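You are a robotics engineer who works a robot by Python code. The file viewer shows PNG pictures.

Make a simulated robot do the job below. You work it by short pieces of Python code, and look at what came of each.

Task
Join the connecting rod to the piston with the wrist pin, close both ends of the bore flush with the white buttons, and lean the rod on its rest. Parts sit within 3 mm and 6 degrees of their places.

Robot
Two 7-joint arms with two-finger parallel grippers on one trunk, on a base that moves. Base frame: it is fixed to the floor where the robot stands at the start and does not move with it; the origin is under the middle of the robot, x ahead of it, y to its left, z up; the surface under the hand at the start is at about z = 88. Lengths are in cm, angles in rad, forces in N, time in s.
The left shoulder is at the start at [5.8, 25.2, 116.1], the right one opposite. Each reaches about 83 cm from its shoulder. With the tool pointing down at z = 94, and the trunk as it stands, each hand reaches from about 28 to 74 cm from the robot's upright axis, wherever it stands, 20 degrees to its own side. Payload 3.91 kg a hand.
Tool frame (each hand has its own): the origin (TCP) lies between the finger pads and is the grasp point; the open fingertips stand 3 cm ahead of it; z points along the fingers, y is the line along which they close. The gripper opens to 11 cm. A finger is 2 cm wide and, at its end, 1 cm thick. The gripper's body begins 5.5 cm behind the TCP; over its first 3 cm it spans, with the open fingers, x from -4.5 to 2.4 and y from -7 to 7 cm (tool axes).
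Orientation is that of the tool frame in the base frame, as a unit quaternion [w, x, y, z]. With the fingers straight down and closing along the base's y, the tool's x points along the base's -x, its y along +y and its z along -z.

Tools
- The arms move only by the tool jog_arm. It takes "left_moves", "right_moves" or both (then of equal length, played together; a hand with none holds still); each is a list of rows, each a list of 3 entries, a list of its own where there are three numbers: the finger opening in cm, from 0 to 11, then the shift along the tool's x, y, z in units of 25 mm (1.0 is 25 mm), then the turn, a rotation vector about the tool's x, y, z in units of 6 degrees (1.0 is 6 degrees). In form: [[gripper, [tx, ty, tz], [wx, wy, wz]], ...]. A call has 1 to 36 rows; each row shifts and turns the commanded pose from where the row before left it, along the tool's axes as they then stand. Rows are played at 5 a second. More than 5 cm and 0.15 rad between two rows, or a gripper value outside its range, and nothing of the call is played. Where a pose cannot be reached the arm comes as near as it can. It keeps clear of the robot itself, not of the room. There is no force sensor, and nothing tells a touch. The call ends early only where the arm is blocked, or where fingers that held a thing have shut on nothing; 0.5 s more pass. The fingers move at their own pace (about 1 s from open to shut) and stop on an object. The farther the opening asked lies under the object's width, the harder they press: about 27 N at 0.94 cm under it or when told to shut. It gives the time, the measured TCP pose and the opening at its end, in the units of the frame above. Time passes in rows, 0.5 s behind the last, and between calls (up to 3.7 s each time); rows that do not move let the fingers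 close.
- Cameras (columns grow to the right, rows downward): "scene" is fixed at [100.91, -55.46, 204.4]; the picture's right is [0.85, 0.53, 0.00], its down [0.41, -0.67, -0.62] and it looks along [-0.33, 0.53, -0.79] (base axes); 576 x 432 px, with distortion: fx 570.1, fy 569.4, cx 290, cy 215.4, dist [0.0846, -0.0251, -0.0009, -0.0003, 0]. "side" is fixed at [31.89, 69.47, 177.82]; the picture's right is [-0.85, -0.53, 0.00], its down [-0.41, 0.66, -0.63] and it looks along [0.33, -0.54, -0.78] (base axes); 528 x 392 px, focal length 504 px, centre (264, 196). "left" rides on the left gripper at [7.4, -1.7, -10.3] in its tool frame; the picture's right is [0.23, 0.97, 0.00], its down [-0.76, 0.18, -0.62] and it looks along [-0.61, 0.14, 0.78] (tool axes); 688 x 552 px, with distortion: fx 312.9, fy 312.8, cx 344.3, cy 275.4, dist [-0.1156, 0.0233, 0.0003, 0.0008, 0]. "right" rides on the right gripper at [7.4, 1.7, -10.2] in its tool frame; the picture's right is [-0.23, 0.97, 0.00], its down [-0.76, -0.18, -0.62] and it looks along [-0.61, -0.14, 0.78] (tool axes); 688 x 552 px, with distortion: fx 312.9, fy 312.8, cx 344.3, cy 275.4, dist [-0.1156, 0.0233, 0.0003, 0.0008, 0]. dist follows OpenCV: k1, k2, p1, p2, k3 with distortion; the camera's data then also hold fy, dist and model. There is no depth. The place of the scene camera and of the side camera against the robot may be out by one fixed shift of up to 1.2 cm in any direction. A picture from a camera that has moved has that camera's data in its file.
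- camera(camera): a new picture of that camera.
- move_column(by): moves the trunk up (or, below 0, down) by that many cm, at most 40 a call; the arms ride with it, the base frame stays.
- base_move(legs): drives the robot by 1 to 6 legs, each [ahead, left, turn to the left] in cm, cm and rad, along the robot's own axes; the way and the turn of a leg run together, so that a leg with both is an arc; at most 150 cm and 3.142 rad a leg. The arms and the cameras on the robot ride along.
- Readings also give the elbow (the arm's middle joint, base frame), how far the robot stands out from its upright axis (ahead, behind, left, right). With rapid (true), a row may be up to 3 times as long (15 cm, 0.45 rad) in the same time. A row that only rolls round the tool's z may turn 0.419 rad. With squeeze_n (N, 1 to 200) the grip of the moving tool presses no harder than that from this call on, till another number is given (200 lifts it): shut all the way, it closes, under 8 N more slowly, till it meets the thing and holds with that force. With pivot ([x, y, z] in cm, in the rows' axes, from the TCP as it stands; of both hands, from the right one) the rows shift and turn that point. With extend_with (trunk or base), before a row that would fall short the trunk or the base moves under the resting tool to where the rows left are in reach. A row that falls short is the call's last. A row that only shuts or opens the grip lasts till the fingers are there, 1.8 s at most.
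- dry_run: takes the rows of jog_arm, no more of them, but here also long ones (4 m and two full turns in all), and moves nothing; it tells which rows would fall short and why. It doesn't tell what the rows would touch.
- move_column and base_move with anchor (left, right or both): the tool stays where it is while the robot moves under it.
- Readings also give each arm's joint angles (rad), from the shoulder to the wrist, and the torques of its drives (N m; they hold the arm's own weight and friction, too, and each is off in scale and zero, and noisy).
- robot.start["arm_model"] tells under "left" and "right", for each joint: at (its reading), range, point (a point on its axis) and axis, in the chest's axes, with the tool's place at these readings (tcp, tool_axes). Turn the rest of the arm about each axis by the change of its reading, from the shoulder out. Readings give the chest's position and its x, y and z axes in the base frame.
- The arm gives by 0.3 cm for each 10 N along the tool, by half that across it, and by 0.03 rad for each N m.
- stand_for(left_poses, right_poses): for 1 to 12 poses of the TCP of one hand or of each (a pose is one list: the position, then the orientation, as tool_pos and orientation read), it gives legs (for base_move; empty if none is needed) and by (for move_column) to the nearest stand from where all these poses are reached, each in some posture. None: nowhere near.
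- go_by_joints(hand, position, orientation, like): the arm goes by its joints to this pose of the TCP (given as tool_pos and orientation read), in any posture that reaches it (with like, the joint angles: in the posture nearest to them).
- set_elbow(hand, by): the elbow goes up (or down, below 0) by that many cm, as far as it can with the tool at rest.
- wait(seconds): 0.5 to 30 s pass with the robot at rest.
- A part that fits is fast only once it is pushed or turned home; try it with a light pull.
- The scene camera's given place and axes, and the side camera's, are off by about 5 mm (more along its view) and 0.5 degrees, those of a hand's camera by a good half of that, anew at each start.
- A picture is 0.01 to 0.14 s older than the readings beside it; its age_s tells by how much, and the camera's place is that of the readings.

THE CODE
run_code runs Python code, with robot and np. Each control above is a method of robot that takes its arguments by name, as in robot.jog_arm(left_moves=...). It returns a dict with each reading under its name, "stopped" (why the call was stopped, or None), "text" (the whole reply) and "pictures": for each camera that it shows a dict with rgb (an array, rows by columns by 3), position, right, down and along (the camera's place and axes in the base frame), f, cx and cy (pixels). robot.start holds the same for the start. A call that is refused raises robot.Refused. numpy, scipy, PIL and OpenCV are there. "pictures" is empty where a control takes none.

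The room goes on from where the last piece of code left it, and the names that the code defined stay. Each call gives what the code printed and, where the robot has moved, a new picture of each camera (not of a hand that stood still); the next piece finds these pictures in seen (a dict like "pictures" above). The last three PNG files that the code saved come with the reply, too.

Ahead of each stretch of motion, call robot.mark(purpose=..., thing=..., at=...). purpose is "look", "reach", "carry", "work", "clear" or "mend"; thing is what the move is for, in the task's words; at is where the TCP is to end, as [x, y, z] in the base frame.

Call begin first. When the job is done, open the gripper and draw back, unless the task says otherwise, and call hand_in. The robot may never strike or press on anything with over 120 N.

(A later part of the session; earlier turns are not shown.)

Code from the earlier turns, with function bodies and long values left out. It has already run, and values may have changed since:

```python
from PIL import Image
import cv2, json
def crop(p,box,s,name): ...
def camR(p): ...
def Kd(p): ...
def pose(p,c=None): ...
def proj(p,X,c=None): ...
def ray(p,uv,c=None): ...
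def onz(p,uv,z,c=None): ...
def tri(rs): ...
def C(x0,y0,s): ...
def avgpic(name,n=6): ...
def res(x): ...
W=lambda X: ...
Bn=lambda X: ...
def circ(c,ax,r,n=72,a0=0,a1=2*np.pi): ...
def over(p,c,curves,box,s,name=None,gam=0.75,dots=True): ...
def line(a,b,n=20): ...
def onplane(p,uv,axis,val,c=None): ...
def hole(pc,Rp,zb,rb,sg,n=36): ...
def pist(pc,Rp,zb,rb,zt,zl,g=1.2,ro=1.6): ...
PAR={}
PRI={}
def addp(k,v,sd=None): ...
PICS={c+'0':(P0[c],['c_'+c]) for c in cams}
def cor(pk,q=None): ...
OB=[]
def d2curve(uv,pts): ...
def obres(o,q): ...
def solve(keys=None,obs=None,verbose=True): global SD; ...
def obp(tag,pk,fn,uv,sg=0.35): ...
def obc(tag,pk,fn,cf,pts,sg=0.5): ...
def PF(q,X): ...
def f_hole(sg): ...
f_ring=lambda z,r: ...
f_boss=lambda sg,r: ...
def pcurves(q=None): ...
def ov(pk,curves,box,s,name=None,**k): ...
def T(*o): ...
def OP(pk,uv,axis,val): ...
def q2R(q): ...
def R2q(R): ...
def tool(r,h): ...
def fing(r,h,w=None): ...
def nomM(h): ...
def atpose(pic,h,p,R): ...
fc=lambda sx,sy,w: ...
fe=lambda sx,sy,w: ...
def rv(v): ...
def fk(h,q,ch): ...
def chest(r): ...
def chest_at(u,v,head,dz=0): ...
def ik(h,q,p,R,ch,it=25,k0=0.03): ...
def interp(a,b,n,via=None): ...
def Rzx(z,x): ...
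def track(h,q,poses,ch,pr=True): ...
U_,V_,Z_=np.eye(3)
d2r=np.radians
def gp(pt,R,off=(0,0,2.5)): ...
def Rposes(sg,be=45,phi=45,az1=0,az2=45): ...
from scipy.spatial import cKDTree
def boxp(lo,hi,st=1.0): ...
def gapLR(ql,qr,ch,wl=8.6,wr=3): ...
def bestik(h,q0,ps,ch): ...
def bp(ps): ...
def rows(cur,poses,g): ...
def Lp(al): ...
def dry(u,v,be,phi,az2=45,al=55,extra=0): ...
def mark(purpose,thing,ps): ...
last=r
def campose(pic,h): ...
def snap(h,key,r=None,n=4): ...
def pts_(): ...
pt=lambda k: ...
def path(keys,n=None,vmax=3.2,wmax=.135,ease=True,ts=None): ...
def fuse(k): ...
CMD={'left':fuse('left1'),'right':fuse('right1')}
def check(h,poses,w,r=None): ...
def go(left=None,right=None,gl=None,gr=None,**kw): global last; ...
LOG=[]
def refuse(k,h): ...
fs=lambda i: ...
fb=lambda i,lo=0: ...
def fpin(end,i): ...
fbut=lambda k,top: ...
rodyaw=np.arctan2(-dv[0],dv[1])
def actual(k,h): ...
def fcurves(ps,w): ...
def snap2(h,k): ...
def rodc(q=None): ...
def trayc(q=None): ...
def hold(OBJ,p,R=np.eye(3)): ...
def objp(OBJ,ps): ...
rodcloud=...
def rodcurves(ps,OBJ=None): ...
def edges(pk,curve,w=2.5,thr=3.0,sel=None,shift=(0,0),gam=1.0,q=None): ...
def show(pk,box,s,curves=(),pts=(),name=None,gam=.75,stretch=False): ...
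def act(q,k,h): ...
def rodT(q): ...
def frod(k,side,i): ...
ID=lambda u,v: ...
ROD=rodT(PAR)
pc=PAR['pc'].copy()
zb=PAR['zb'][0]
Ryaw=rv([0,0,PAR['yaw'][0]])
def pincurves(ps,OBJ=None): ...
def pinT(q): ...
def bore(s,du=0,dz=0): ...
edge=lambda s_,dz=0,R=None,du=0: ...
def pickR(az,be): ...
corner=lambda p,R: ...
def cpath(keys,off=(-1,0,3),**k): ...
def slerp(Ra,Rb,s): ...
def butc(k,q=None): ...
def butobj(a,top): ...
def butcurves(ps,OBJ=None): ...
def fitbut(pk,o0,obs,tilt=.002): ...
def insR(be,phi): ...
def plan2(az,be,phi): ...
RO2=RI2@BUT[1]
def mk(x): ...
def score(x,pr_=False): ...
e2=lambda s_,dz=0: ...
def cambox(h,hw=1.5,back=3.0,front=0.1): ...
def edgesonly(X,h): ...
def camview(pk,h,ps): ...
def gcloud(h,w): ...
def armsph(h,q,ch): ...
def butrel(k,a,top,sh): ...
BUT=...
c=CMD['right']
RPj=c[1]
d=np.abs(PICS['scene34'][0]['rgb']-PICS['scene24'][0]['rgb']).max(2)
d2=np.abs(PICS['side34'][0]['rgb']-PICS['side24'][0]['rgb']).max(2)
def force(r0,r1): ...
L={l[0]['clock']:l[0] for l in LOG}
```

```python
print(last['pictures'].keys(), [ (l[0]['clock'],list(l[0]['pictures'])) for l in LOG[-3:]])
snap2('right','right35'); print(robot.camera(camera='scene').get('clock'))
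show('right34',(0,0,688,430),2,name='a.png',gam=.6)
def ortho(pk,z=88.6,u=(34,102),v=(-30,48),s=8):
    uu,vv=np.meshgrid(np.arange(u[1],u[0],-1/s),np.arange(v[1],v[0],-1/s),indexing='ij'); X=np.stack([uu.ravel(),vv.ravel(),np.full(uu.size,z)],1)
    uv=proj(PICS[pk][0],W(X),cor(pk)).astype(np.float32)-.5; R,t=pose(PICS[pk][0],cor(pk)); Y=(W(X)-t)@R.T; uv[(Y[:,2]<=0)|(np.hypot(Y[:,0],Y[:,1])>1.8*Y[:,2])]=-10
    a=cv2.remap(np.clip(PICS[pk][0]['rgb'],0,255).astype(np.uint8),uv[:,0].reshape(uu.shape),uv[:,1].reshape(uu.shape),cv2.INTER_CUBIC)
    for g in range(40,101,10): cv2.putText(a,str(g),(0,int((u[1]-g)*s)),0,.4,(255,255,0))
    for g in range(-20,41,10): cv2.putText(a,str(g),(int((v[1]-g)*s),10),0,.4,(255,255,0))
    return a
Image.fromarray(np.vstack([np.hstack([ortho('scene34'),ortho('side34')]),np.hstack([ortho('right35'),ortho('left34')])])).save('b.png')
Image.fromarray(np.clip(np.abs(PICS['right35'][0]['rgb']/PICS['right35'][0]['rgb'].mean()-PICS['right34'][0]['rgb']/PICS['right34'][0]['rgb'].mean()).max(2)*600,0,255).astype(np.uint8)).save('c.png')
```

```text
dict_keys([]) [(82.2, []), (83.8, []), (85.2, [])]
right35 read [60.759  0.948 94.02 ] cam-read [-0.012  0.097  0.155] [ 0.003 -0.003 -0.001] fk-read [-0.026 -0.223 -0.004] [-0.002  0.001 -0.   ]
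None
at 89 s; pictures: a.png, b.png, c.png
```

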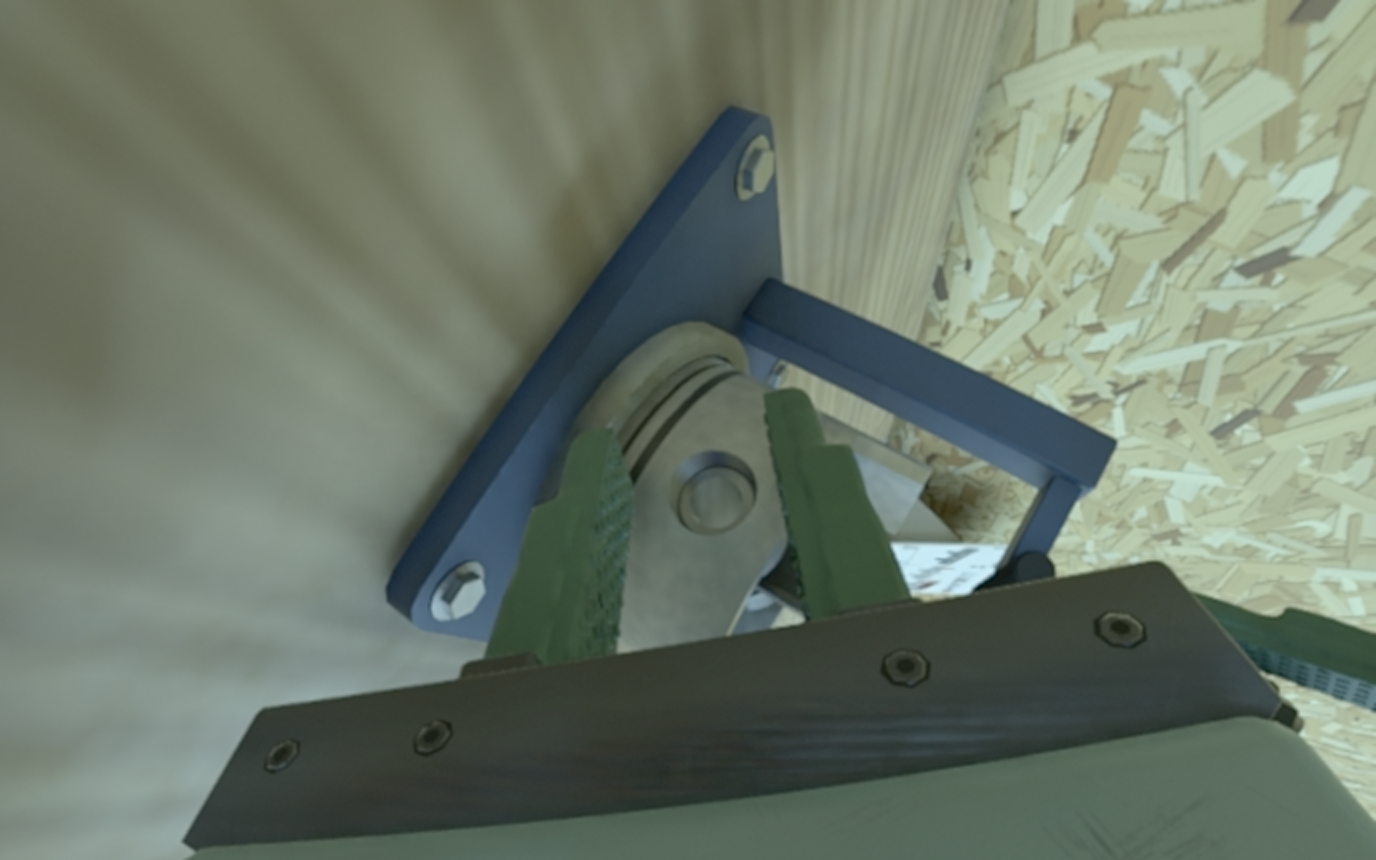

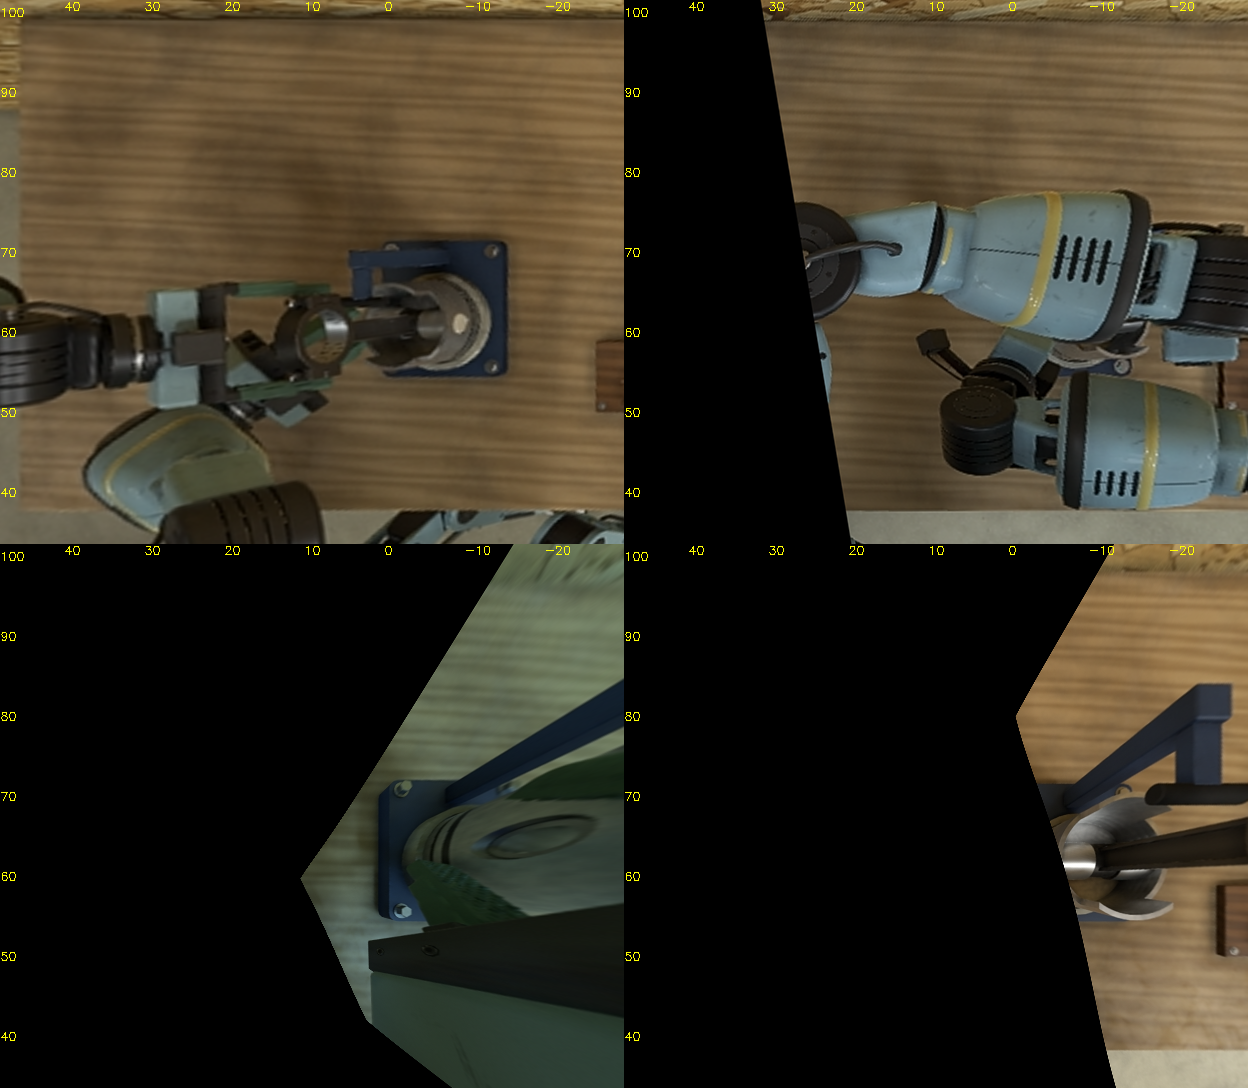

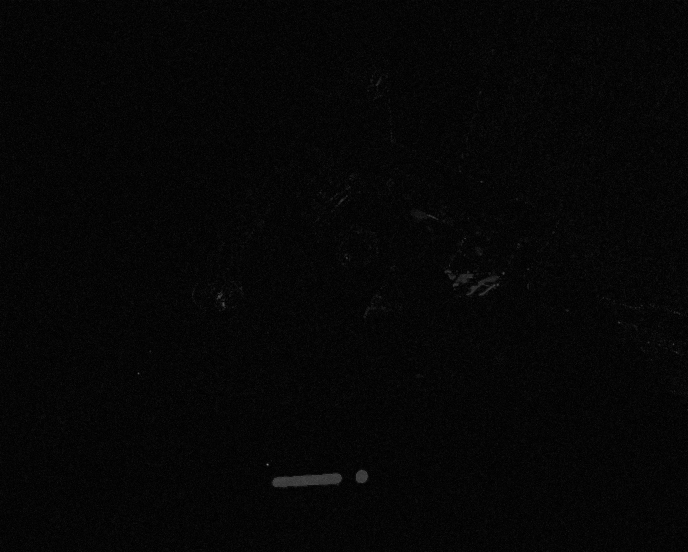

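```python
n0=len(OB); J2=C(305,205,11)
obc('hole+','right35',f_hole(1),J2,[(440,258),(500,232),(580,219),(670,240),(760,310),(808,430),(780,550),(690,645),(560,690),(450,668),(375,590)],.35)
obp('b_fp','right35',pt('b_fp'),(377.5,84),1.2);obp('b_np','right35',pt('b_np'),(229,295),1.2)
solve(['n_right35'],OB[n0:]); print([obres(o,PAR).round(1) for o in OB[n0:]])
addp('ps',[3.9,0,-.02],[1,.02,.02])
tmp=[('p','right35',lambda q:circ(bore(*q['ps']),V_,.72,49),np.array([J2(*p) for p in [(445,500),(490,400),(590,365),(690,400),(733,490),(690,605),(590,650),(500,615)]]),.5,'c'),('p','right35',lambda q:circ(bore(*q['ps']),V_,1.03,49),np.array([J2(*p) for p in [(388,520),(420,410),(500,340),(600,316),(700,342),(770,410),(787,470),(410,610)]]),.5,'c')]
solve(['ps'],tmp);print([obres(o,PAR).round(1) for o in tmp]);PAR.pop('ps');PRI.pop('ps')
c=CMD['right']; ch=chest(last)
def vet(pr,w=3.4,skip=0):
    q=last['right_joint angles']; gs=[]
    for ps in pr: q,e=ik('right',q,*ps,chest(last)); gs.append(gapLR(last['left_joint angles'],q,chest(last)))
    check('right',pr[skip:],w); t=robot.dry_run(right_moves=rows(CMD['right'],pr,w))['text']; print(len(pr),np.min(gs,0),t); return 'every row' in t and np.min(gs)>1.3
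for az,be,pos in [(10,52,[58,16,93.5]),(25,55,[57,15,94]),(40,60,[55,14,95])]:
    Ra=pickR(az,be); end=corner(pos,Ra)
    pr=cpath([c,corner([60.5,3.5,92.6],slerp(RPj,Ra,.25)),corner([pos[0]+.7,pos[1]-4.5,92.8],slerp(RPj,Ra,.75)),end],ts=[0,1,3,4],wmax=.134); vet(pr)
    pic=atpose(PICS['right35'][0],'right',*end); print(proj(pic,W([[52,25,88],[64,25,88],[52,44,88],[64,44,88],[42,30,88]])).round().tolist())
```

```text
rms 1.0459135001038142
n_right35 [-0.023  0.182 -0.1    0.001  0.    -0.   ] +- [0.033 0.035 0.068 0.002 0.002 0.002]
[array([ 0.4,  0.3, -0.1,  0. ,  0.4,  0.1,  0. ,  0.2,  0.2,  0.2,  1.3]), array([0.1, 0. ]), array([ 2.3, -0.9])]
rms 0.6848046996682157
ps [ 4.057 -0.002 -0.009] +- [0.062 0.013 0.018]
[array([ 0.3,  0.9,  0.5,  0.5,  0.4,  0.6,  0.8, -0. ]), array([ 0. , -0. , -0.2, -0.3, -0.1,  0.2, -0.1,  0.3])]
right umax 64.4 zmin 90.2 jmarg 0.20 fixture 1.6 [ 1.98 -0.08 -1.82  2.06 -2.62  1.46  1.75]
13 [5.486 3.174] every row is in reach
[[232.0, 356.0], [249.0, 197.0], [45.0, 340.0], [73.0, 213.0], [159.0, 493.0]]
right umax 64.4 zmin 90.2 jmarg 0.10 fixture 1.7 [ 1.86  0.12 -1.76  2.18 -2.76  1.27  1.46]
13 [4.869 3.19 ] every row is in reach
[[217.0, 307.0], [272.0, 168.0], [64.0, 253.0], [117.0, 147.0], [121.0, 412.0]]
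right umax 64.5 zmin 90.2 jmarg 0.07 fixture 1.7 [ 1.69  0.33 -1.64  2.27 -2.79  1.01  1.1 ]
13 [5.1   3.205] every row is in reach
[[235.0, 255.0], [316.0, 149.0], [121.0, 182.0], [190.0, 104.0], [127.0, 325.0]]
at 89 s; pictures: scene, side
```

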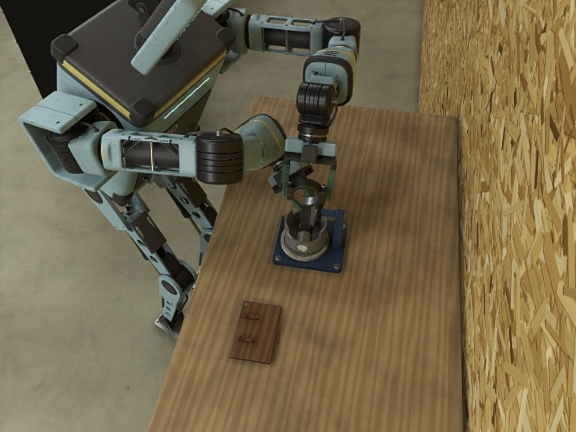

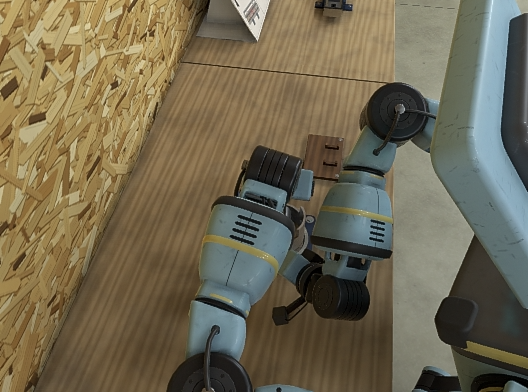

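```python
Ra=pickR(35,57); pos=[56,14,94.7]; end=corner(pos,Ra)
pr=cpath([c,corner([60.5,3.5,92.8],slerp(RPj,Ra,.25)),corner([pos[0]+.7,pos[1]-4.5,93.2],slerp(RPj,Ra,.75)),end],ts=[0,1,3,4],wmax=.134)
if vet(pr):
    mark('mend','white button',end)
    r=go(None,pr,gr=3.6)
    snap2('right','right36');snap('scene','scene36');snap('side','side36')
```

```text
right umax 64.5 zmin 90.2 jmarg 0.11 fixture 1.7 [ 1.76  0.26 -1.67  2.24 -2.76  1.1   1.21]
13 [4.868 3.199] every row is in reach
t 92.1 stopped None chest [12.82, 20.71, 116.86] [-42.2, 9.2]
left w 8.79 read-cmd [-0.068 -0.019  0.054] [ 0.    -0.005 -0.001] fk-cmd [-0.08   0.038  0.16 ] [-0.    -0.004 -0.002] 
   q [2.037, 0.417, -1.384, 1.768, 1.527, -1.161, 0.197] tau [14.93, 0.25, 10.38, -0.66, -0.4, 1.72, -0.06]
right w 3.41 read-cmd [ 0.063 -0.128 -0.003] [ 0.007 -0.003  0.003] fk-cmd [-0.051 -0.078  0.031] [ 0.009 -0.004  0.003] 
   q [1.738, 0.276, -1.66, 2.241, -2.766, 1.094, 1.196] tau [11.88, -2.21, 8.93, 1.22, -0.89, -0.48, -0.05]
right36 read [54.448 12.741 97.17 ] cam-read [-0.094  0.087 -0.009] [ 0.004  0.004 -0.001] fk-read [-0.113  0.05   0.034] [ 0.002 -0.     0.   ]
at 92 s; pictures: scene, right, side
```

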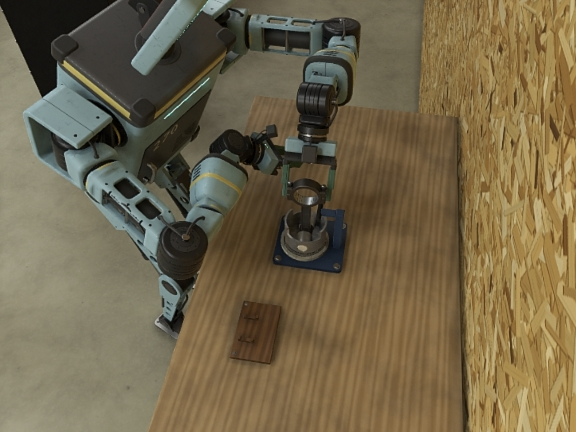

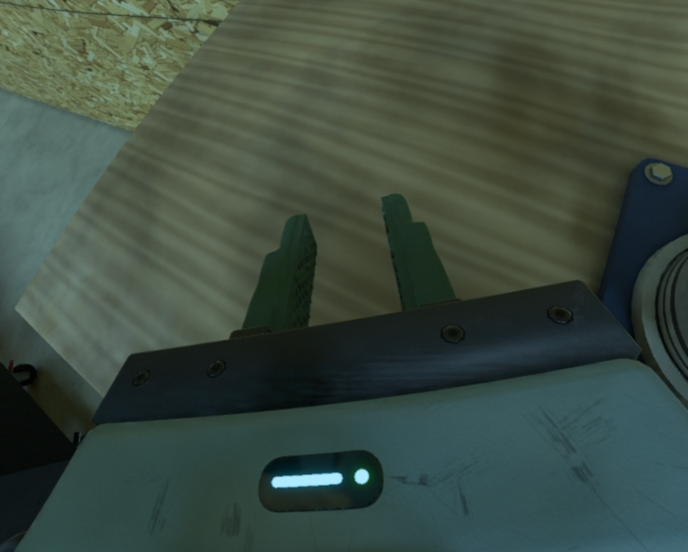

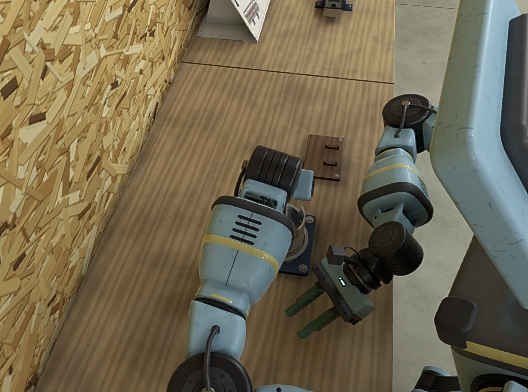

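```python
snap2('left','left36')
def dif(a,b,k=8):
    A=PICS[a][0]['rgb'];B_=PICS[b][0]['rgb']; g=np.median((A+5)/(B_+5),axis=(0,1)); d=(A-B_*g).mean(2); d=d-cv2.medianBlur(d.astype(np.float32),5)*0
    return np.clip(128+d*k,0,255).astype(np.uint8)
Image.fromarray(np.vstack([np.hstack([ortho('scene36'),ortho('side36')]),np.hstack([ortho('right36'),ortho('left36')])])).save('a.png')
Image.fromarray(cv2.resize(dif('scene36','scene27'),None,fx=2,fy=2)).save('b.png')
Image.fromarray(np.hstack([dif('left36','left27'),np.pad(dif('side36','side27'),((0,160),(0,0)))])).save('c.png')
```

```text
left36 read [ 61.98   -5.908 108.21 ] cam-read [-0.02 -0.17  0.09] [-0.003  0.001  0.001] fk-read [-0.012  0.058  0.106] [-0.001  0.001 -0.   ]
at 92 s; pictures: a.png, b.png, c.png
```

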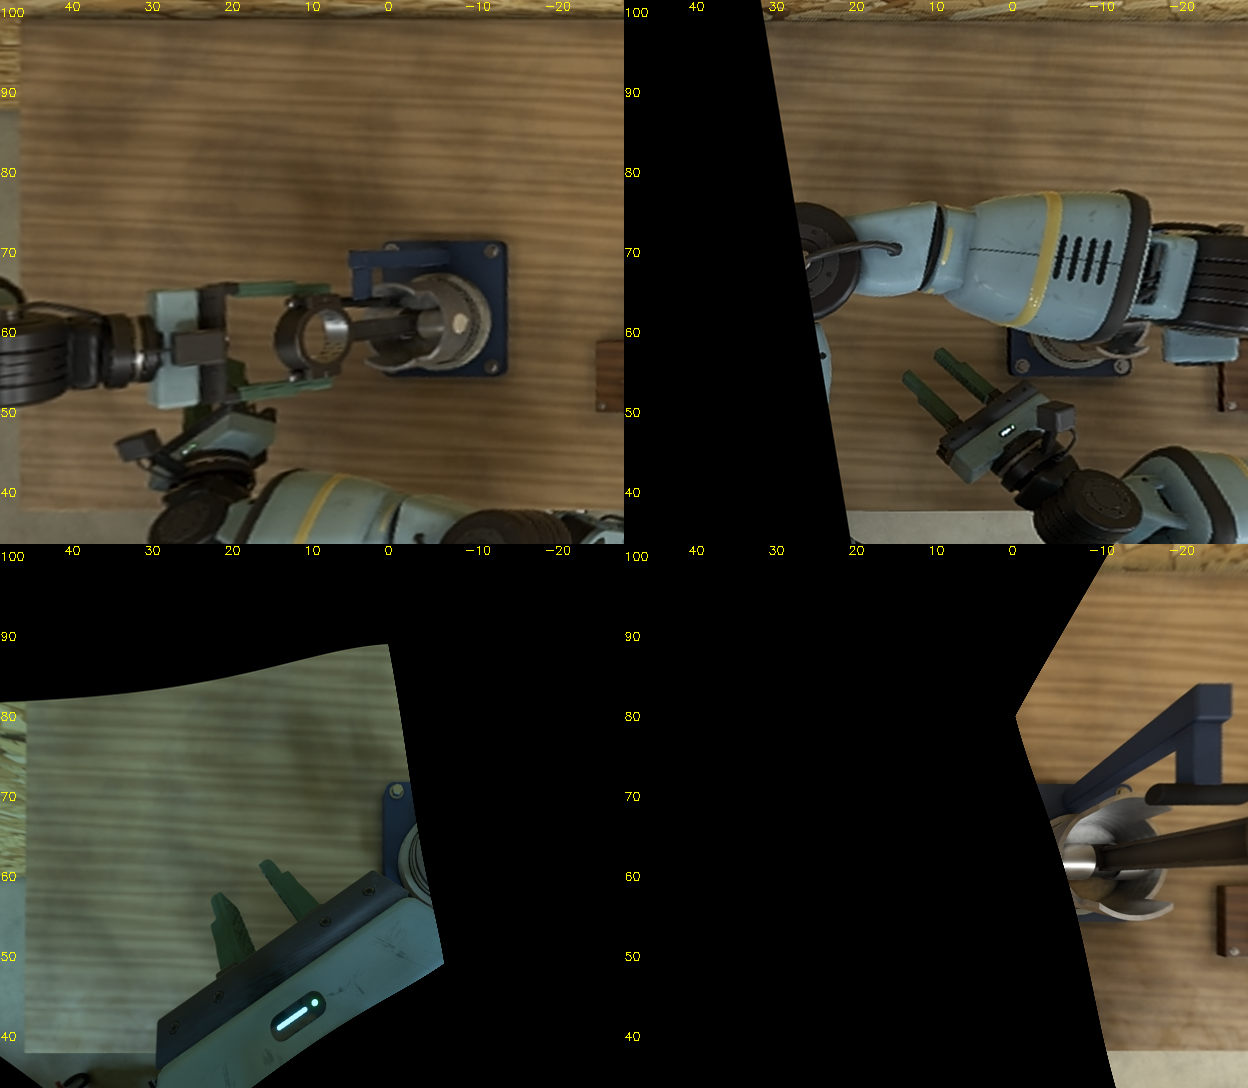

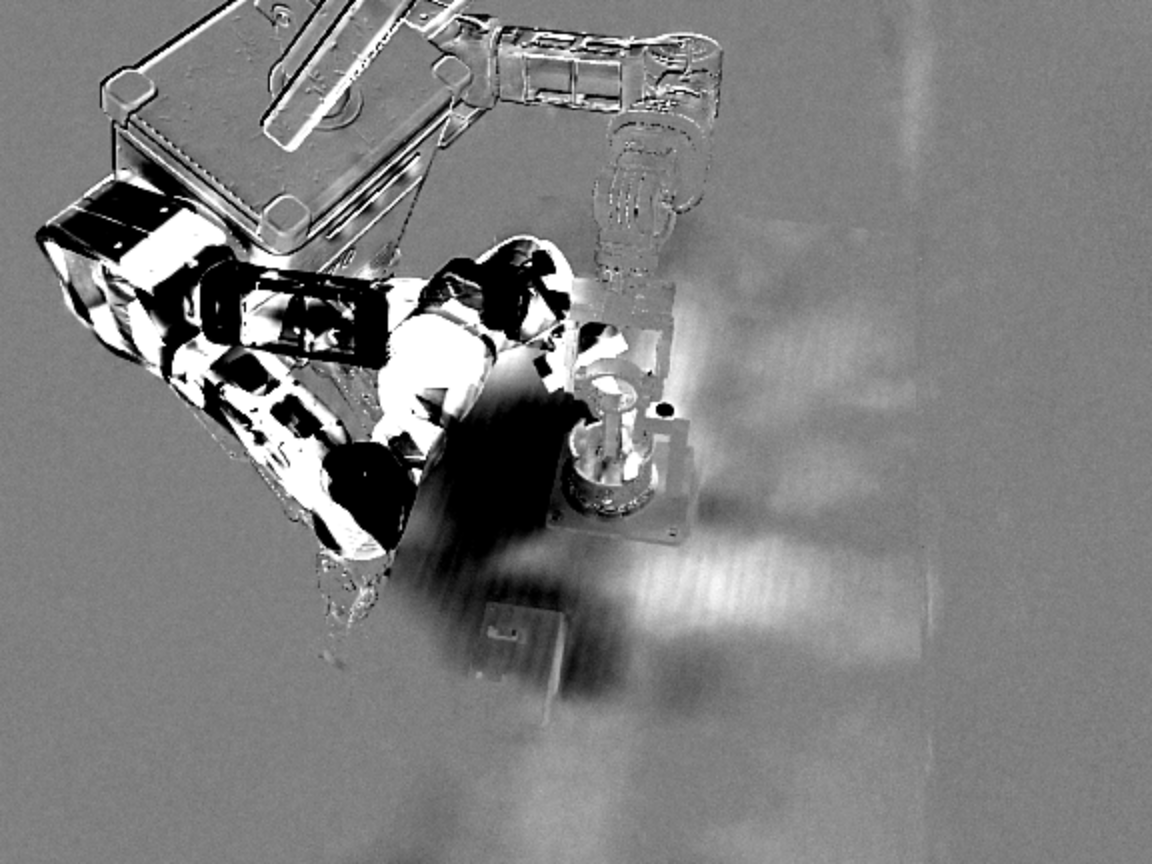

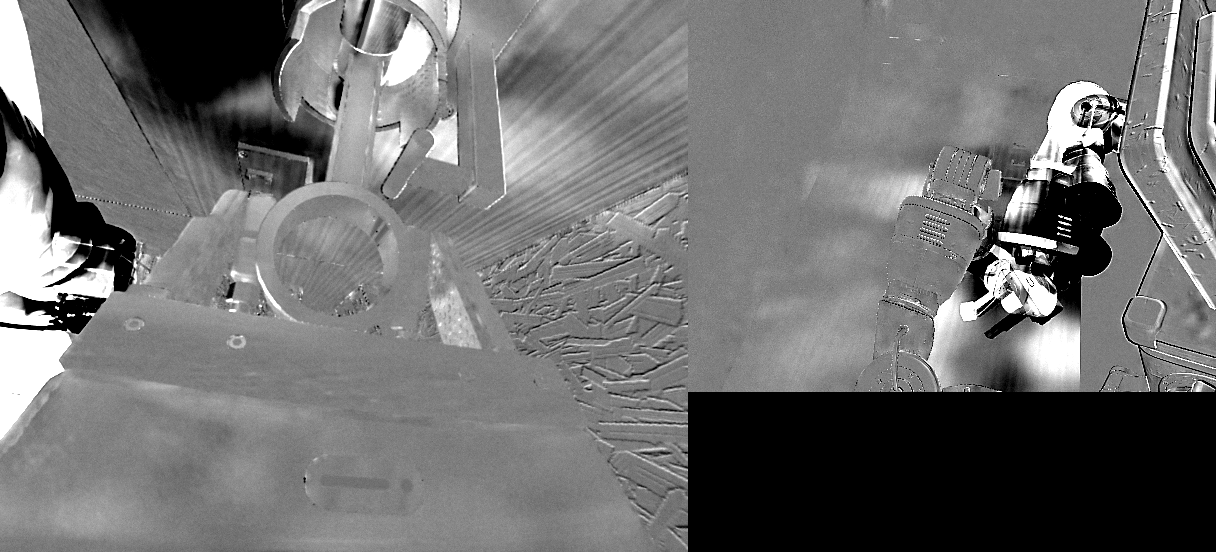

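```python
c=CMD['right']; Rn=pickR(-25,12); end=corner([38,-22,106],Rn)
pr=cpath([c,corner([50.5,2,97],slerp(c[1],Rn,.35)),corner([44,-12,102],slerp(c[1],Rn,.75)),end],wmax=.12,vmax=3.3)
o=objp(ROD,CMD['left']); print(min(cKDTree(rodcloud@o[1].T+o[0]).query(gcloud('right',3.4)@R.T+p)[0].min() for p,R in pr))
if vet(pr):
    mark('mend','white button',end)
    r=go(None,pr)
    snap2('right','right37');snap('scene','scene37');snap('side','side37')
    show('right37',(0,0,688,430),2,name='a.png',gam=.7)
```

```text
8.381034378542259
right umax 57.8 zmin 94.8 jmarg 0.00 fixture 6.6 [ 2.19  1.17 -1.31  2.44 -1.38  1.75  1.33]
13 [4.952 9.391] right hand would fall short: row 6, 7 (row 6: joint 4 at its end (1 is at the shoulder); short by 2.4 cm and 0.087 rad; another posture of the arm reaches the last pose; with extend_with the robot looks for a place from which the rows are in reach)
at 92 s; pictures: scene, side
```

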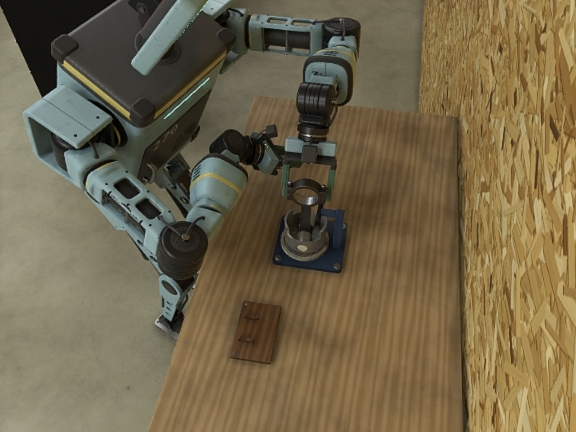

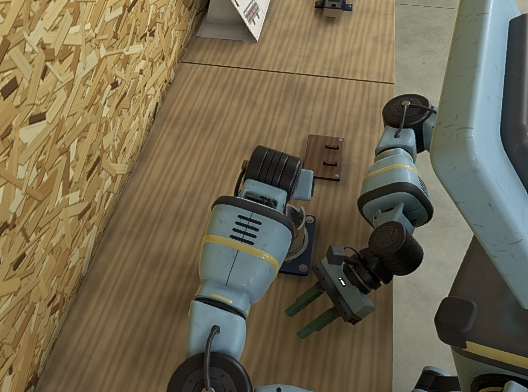

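```python
Rn=pickR(-25,8); end=corner([38,-24,105],Rn)
pr=cpath([c,corner([51.5,3,94.5],slerp(c[1],Rn,.42)),corner([46.5,-11,97.5],slerp(c[1],Rn,.82)),end],wmax=.12,vmax=3.3)
d_=min(cKDTree(rodcloud@o[1].T+o[0]).query(gcloud('right',3.4)@R.T+p)[0].min() for p,R in pr); print(d_)
if vet(pr) and d_>2:
    mark('mend','white button',end)
    r=go(None,pr)
    snap2('right','right37');snap('scene','scene37');snap('side','side37')
    show('right37',(0,0,688,430),2,name='a.png',gam=.7)
```

```text
5.359647920425078
right umax 58.1 zmin 94.2 jmarg 0.11 fixture 5.8 [ 2.19  1.21 -1.36  2.37 -1.38  1.74  1.23]
16 [3.043 9.286] every row is in reach
t 95.6 stopped None chest [12.81, 20.66, 117.01] [-42.2, 9.2]
left w 8.79 read-cmd [-0.077 -0.016  0.054] [ 0.    -0.005 -0.001] fk-cmd [-0.    -0.036  0.106] [ 0.    -0.005 -0.001] 
   q [2.032, 0.417, -1.388, 1.766, 1.524, -1.157, 0.195] tau [15.34, 0.69, 10.53, -0.72, -0.29, 1.51, -0.04]
right w 3.41 read-cmd [-0.115 -0.269 -0.34 ] [ 0.006 -0.005  0.005] fk-cmd [ 0.    -0.234 -0.235] [ 0.007 -0.005  0.007] 
   q [2.011, 1.208, -1.182, 2.37, -1.405, 1.789, 1.218] tau [8.47, -1.6, 7.25, -3.05, -0.33, -0.09, -0.07]
right37 read [ 38.404 -24.511 107.77 ] cam-read [0.084 0.21  0.271] [ 0.001  0.001 -0.002] fk-read [0.115 0.035 0.105] [ 0.001 -0.     0.002]
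at 96 s; pictures: scene, right, side, a.png
```

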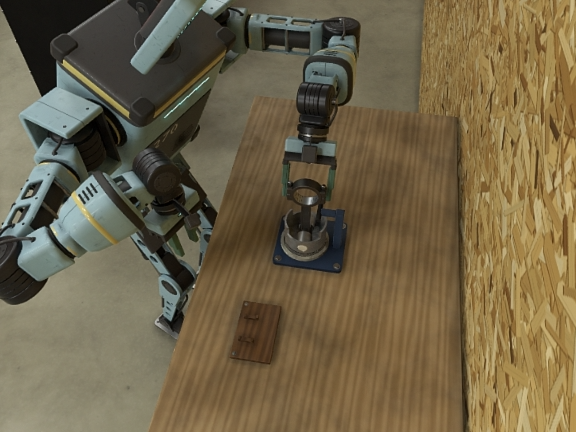

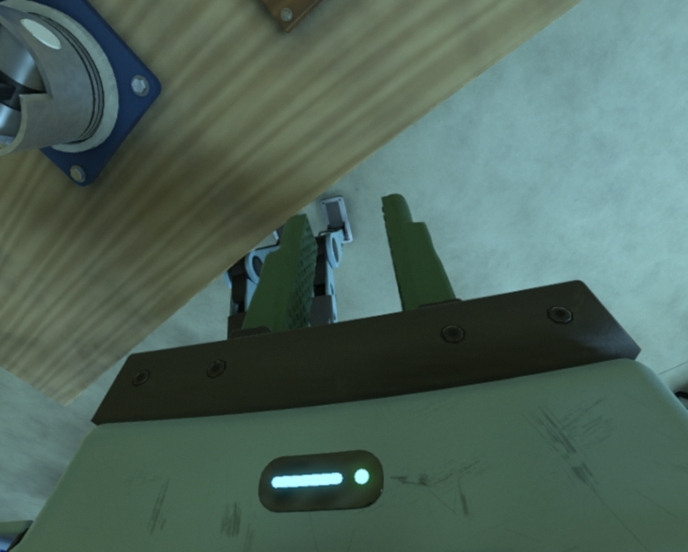

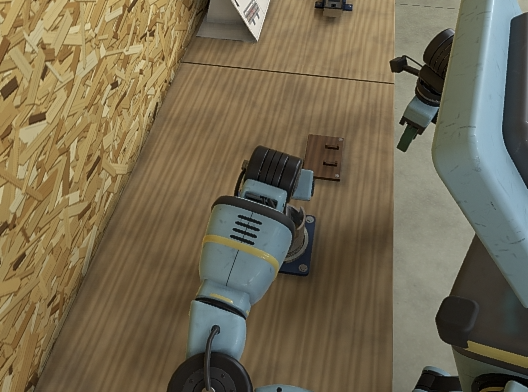

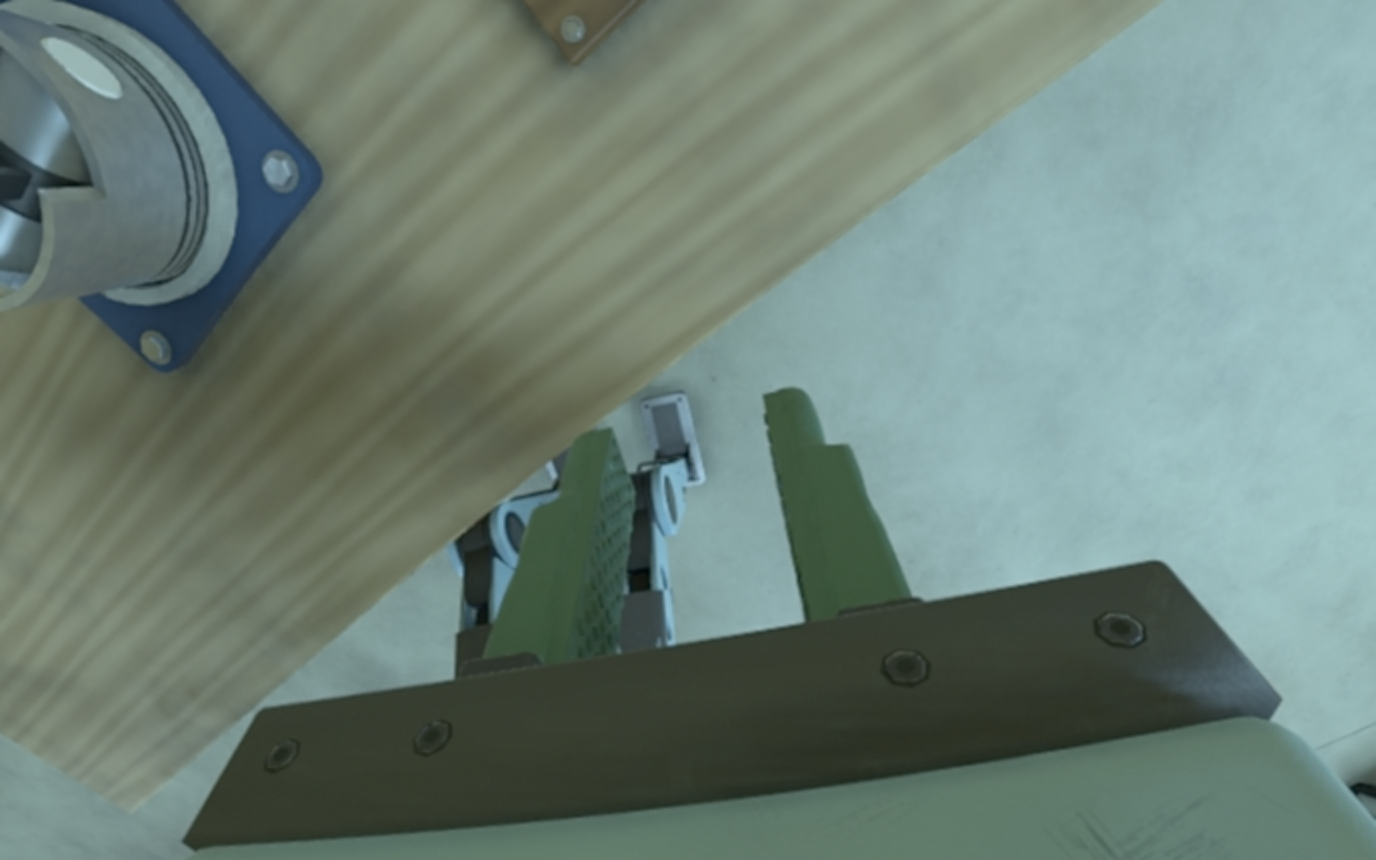

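```python
bar,e_=T(('left6',(285+875/6,415/6)),('left7',(270+790/5,677/5)),('right25',(150+1098/3,50+708/3)),('right26',(150+1116/3,30+757/3)),('right1',(330+868/6,95+860/6))); print(bar,e_,Ryaw.T@(bar-[*pc,zb]))
print('bar width',OP('left6',(285+820/6,390/6),1,bar[1]),OP('left6',(285+929/6,440/6),1,bar[1]))
A_=C(210,0,4); zr=PAR['big'][2]; Rr=rv([0,0,rodyaw])
for uv in [(465,705),(500,450),(545,245),(643,735),(670,450),(697,260)]: print(Rr.T@(OP('left3',A_(*uv),2,zr-.6)-PAR['small']))
snap2('left','left37')
show('left37',(300,60,520,220),5,[circ(bar,V_,.5,24),circ(bar-[0,5,0],V_,.5,24)],name='a.png',gam=.55);
```

```text
[ 65.166  -4.986 101.403] [0.03, 0.04, 0.06, 0.04, 0.05] [3.201 2.574 8.368]
bar width [ 64.606  -4.986 101.286] [ 65.68   -4.986 101.483]
[ 1.129 10.538 -0.559]
[ 1.287  6.439 -0.559]
[ 1.212  2.297 -0.559]
[-1.124 10.395 -0.559]
[-1.028  5.679 -0.559]
[-1.094  1.727 -0.559]
left37 read [ 61.971  -5.905 108.21 ] cam-read [-0.025 -0.18   0.082] [-0.003  0.001  0.001] fk-read [ 0.077 -0.02   0.052] [-0.  0.  0.]
at 96 s; pictures: a.png
```

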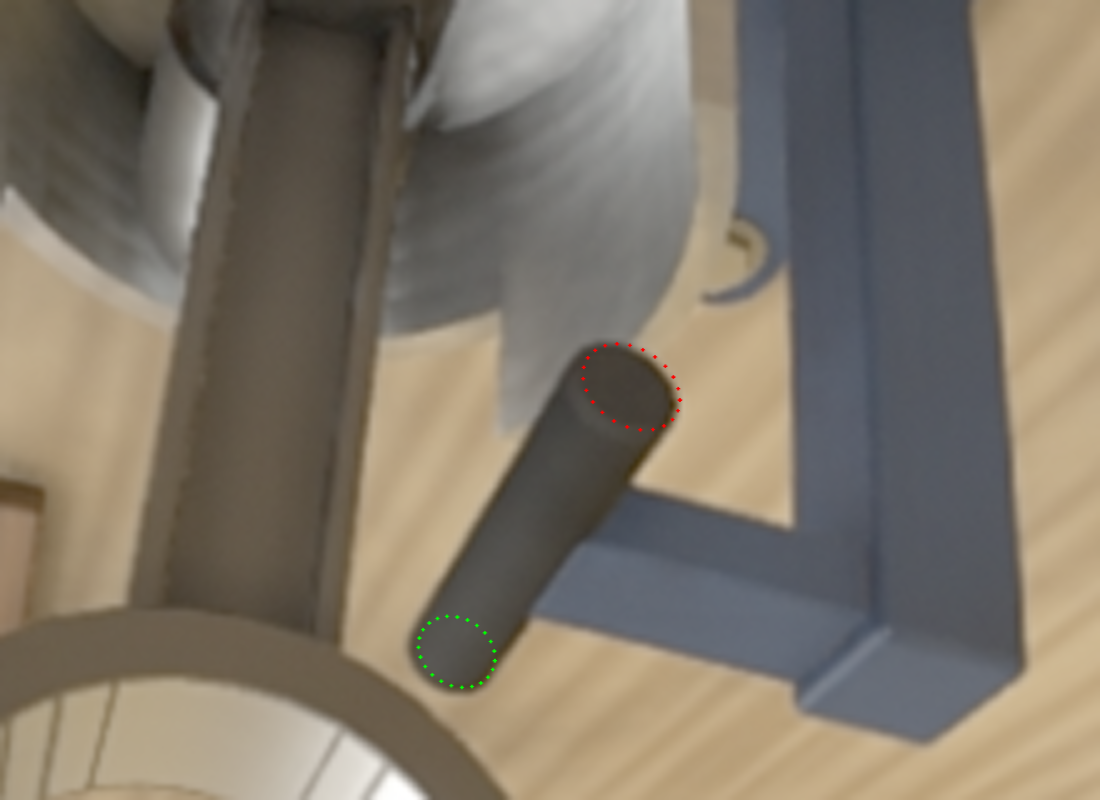

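```python
c=CMD['left']; piv=np.array([*pc,zb]); axv=Ryaw[:,1]
def leanp(d): R=rv(axv*d2r(d)); return piv+R@(c[0]-piv),R@c[1]
pl=[leanp(d) for d in (.8,2.5,4.6,6.6,8.2,9.3,9.9,10.2)]
check('left',pl,10.2); t=robot.dry_run(left_moves=rows(c,pl,0))['text']; print(t)
if 'every row' in t:
    mark('work','connecting rod',pl[-1])
    r=go(pl,None)
    snap2('left','left38');snap('scene','scene38')
    show('left38',(270,0,520,220),4,name='a.png',gam=.55)
    show('scene38',(270,165,360,275),9,name='b.png');
```

```text
left umax 72.8 zmin 103.8 jmarg 0.76 fixture 1.5 [ 1.95  0.4  -1.29  1.59  1.68 -1.22  0.05]
every row is in reach
t 98.1 stopped None chest [12.81, 20.65, 117.01] [-42.2, 9.2]
left w 8.79 read-cmd [ 0.114  0.069 -0.024] [-0.003 -0.    -0.007] fk-cmd [-0.099  0.026  0.16 ] [-0.001 -0.001 -0.008] 
   q [1.97, 0.408, -1.321, 1.592, 1.71, -1.196, 0.04] tau [15.98, 1.28, 10.71, -0.58, -0.12, 1.72, -0.03]
right w 3.41 read-cmd [-0.161 -0.304 -0.37 ] [ 0.006 -0.005  0.005] fk-cmd [-0.035 -0.297 -0.237] [ 0.007 -0.005  0.005] 
   q [2.011, 1.21, -1.182, 2.37, -1.405, 1.789, 1.218] tau [8.53, -1.06, 7.5, -2.73, -0.22, -0.16, -0.04]
left38 read [ 64.838  -5.801 107.88 ] cam-read [-0.13  -0.077  0.177] [ 0.    -0.002  0.003] fk-read [-0.214 -0.043  0.183] [ 0.002 -0.001 -0.001]
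at 98 s; pictures: scene, left, side, a.png, b.png
```

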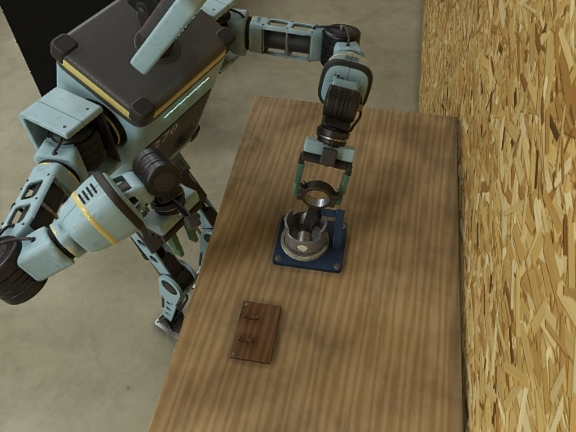

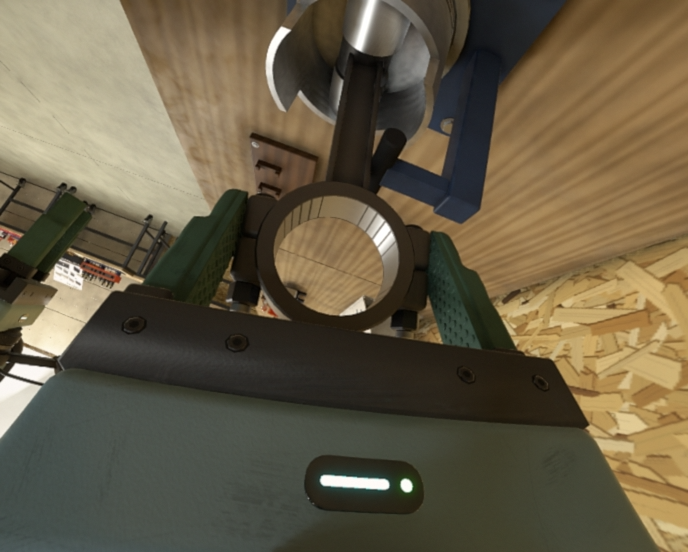

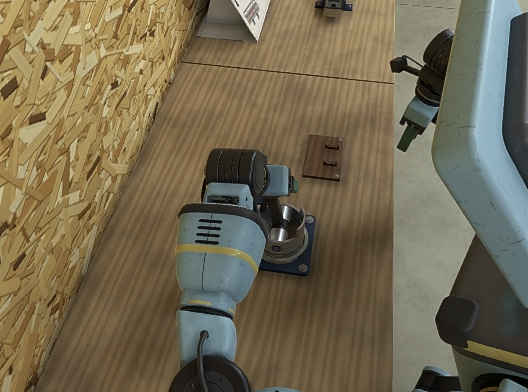

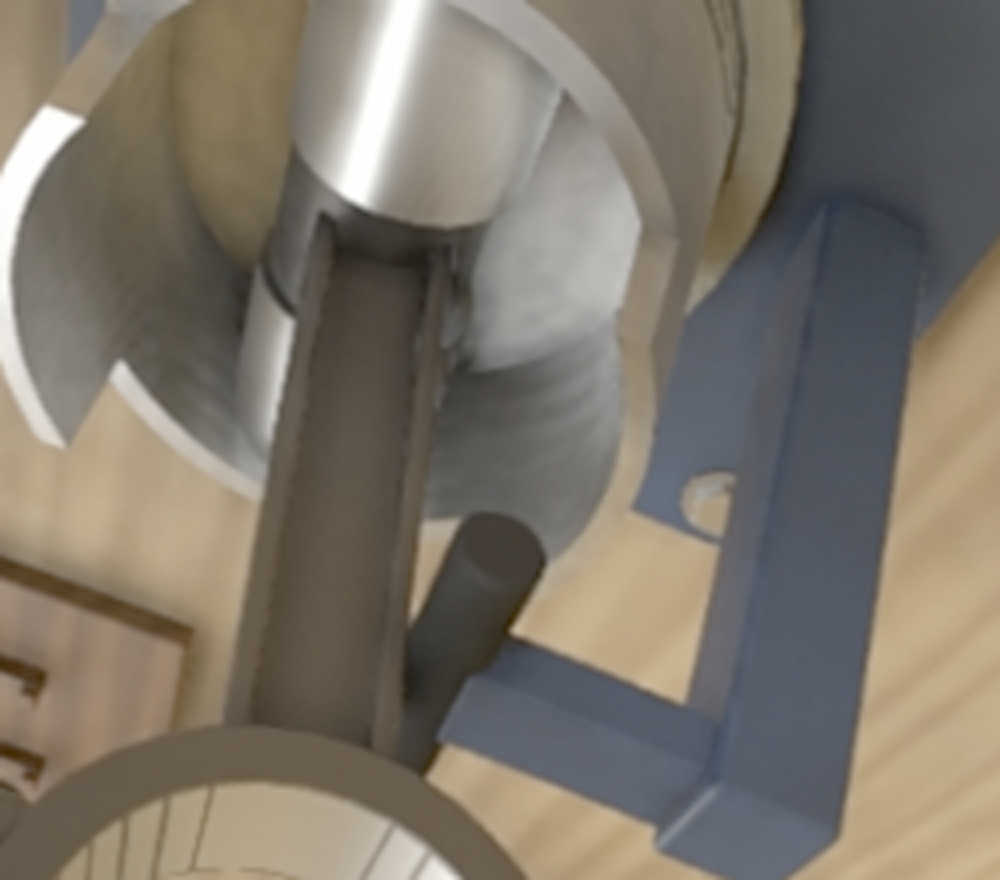

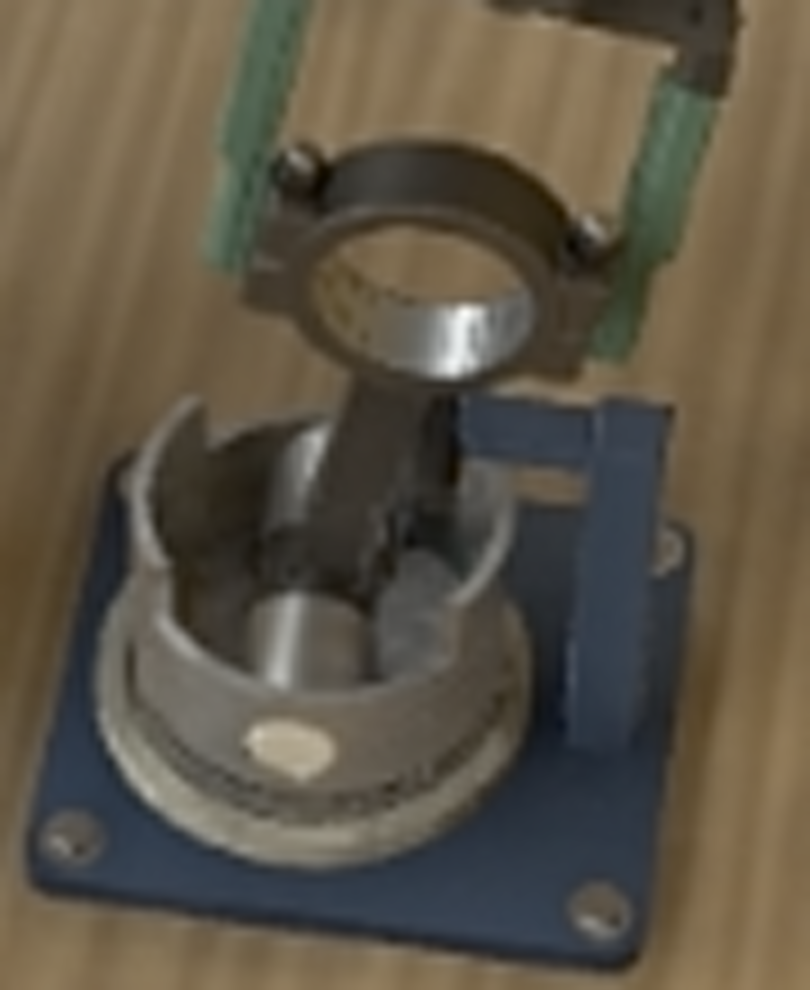

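```python
c=CMD['left']; back=(c[0]-8*c[1][:,2],c[1])
Rn=pickR(80,28); end=corner([62,68,102],Rn)
pl=cpath([c,back,corner([67,22,111],slerp(c[1],Rn,.4)),end],ts=[0,4,10,20],vmax=4.0)
check('left',pl,10.3); t=robot.dry_run(left_moves=rows(c,pl,10.3))['text']; print(len(pl),t)
if 'every row' in t:
    mark('clear','connecting rod',back)
    r=go([c],None,gl=10.3)
    snap2('left','left39'); show('left39',(200,0,520,340),3,name='b.png',gam=.55)
    mark('mend','white button',end)
    r=go(pl,None,gl=[10.3]*10+[3.6]*(len(pl)-10))
    snap2('left','left40');snap('scene','scene40');snap('side','side40')
    show('left40',(0,0,688,430),2,name='a.png',gam=.8)
```

```text
left umax 75.1 zmin 102.0 jmarg 0.00 fixture 2.4 [ 1.81  2.02 -1.27  2.1   1.23 -1.78 -1.33]
24 left hand would fall short: row 18, 19, 20, 21, 22, 23, 24 (row 18: joint 1, 6 at its end (1 is at the shoulder); short by 0.4 cm and 0.0 rad; another posture of the arm reaches the last pose; with extend_with the robot looks for a place from which the rows are in reach)
at 98 s; pictures: scene, side
```

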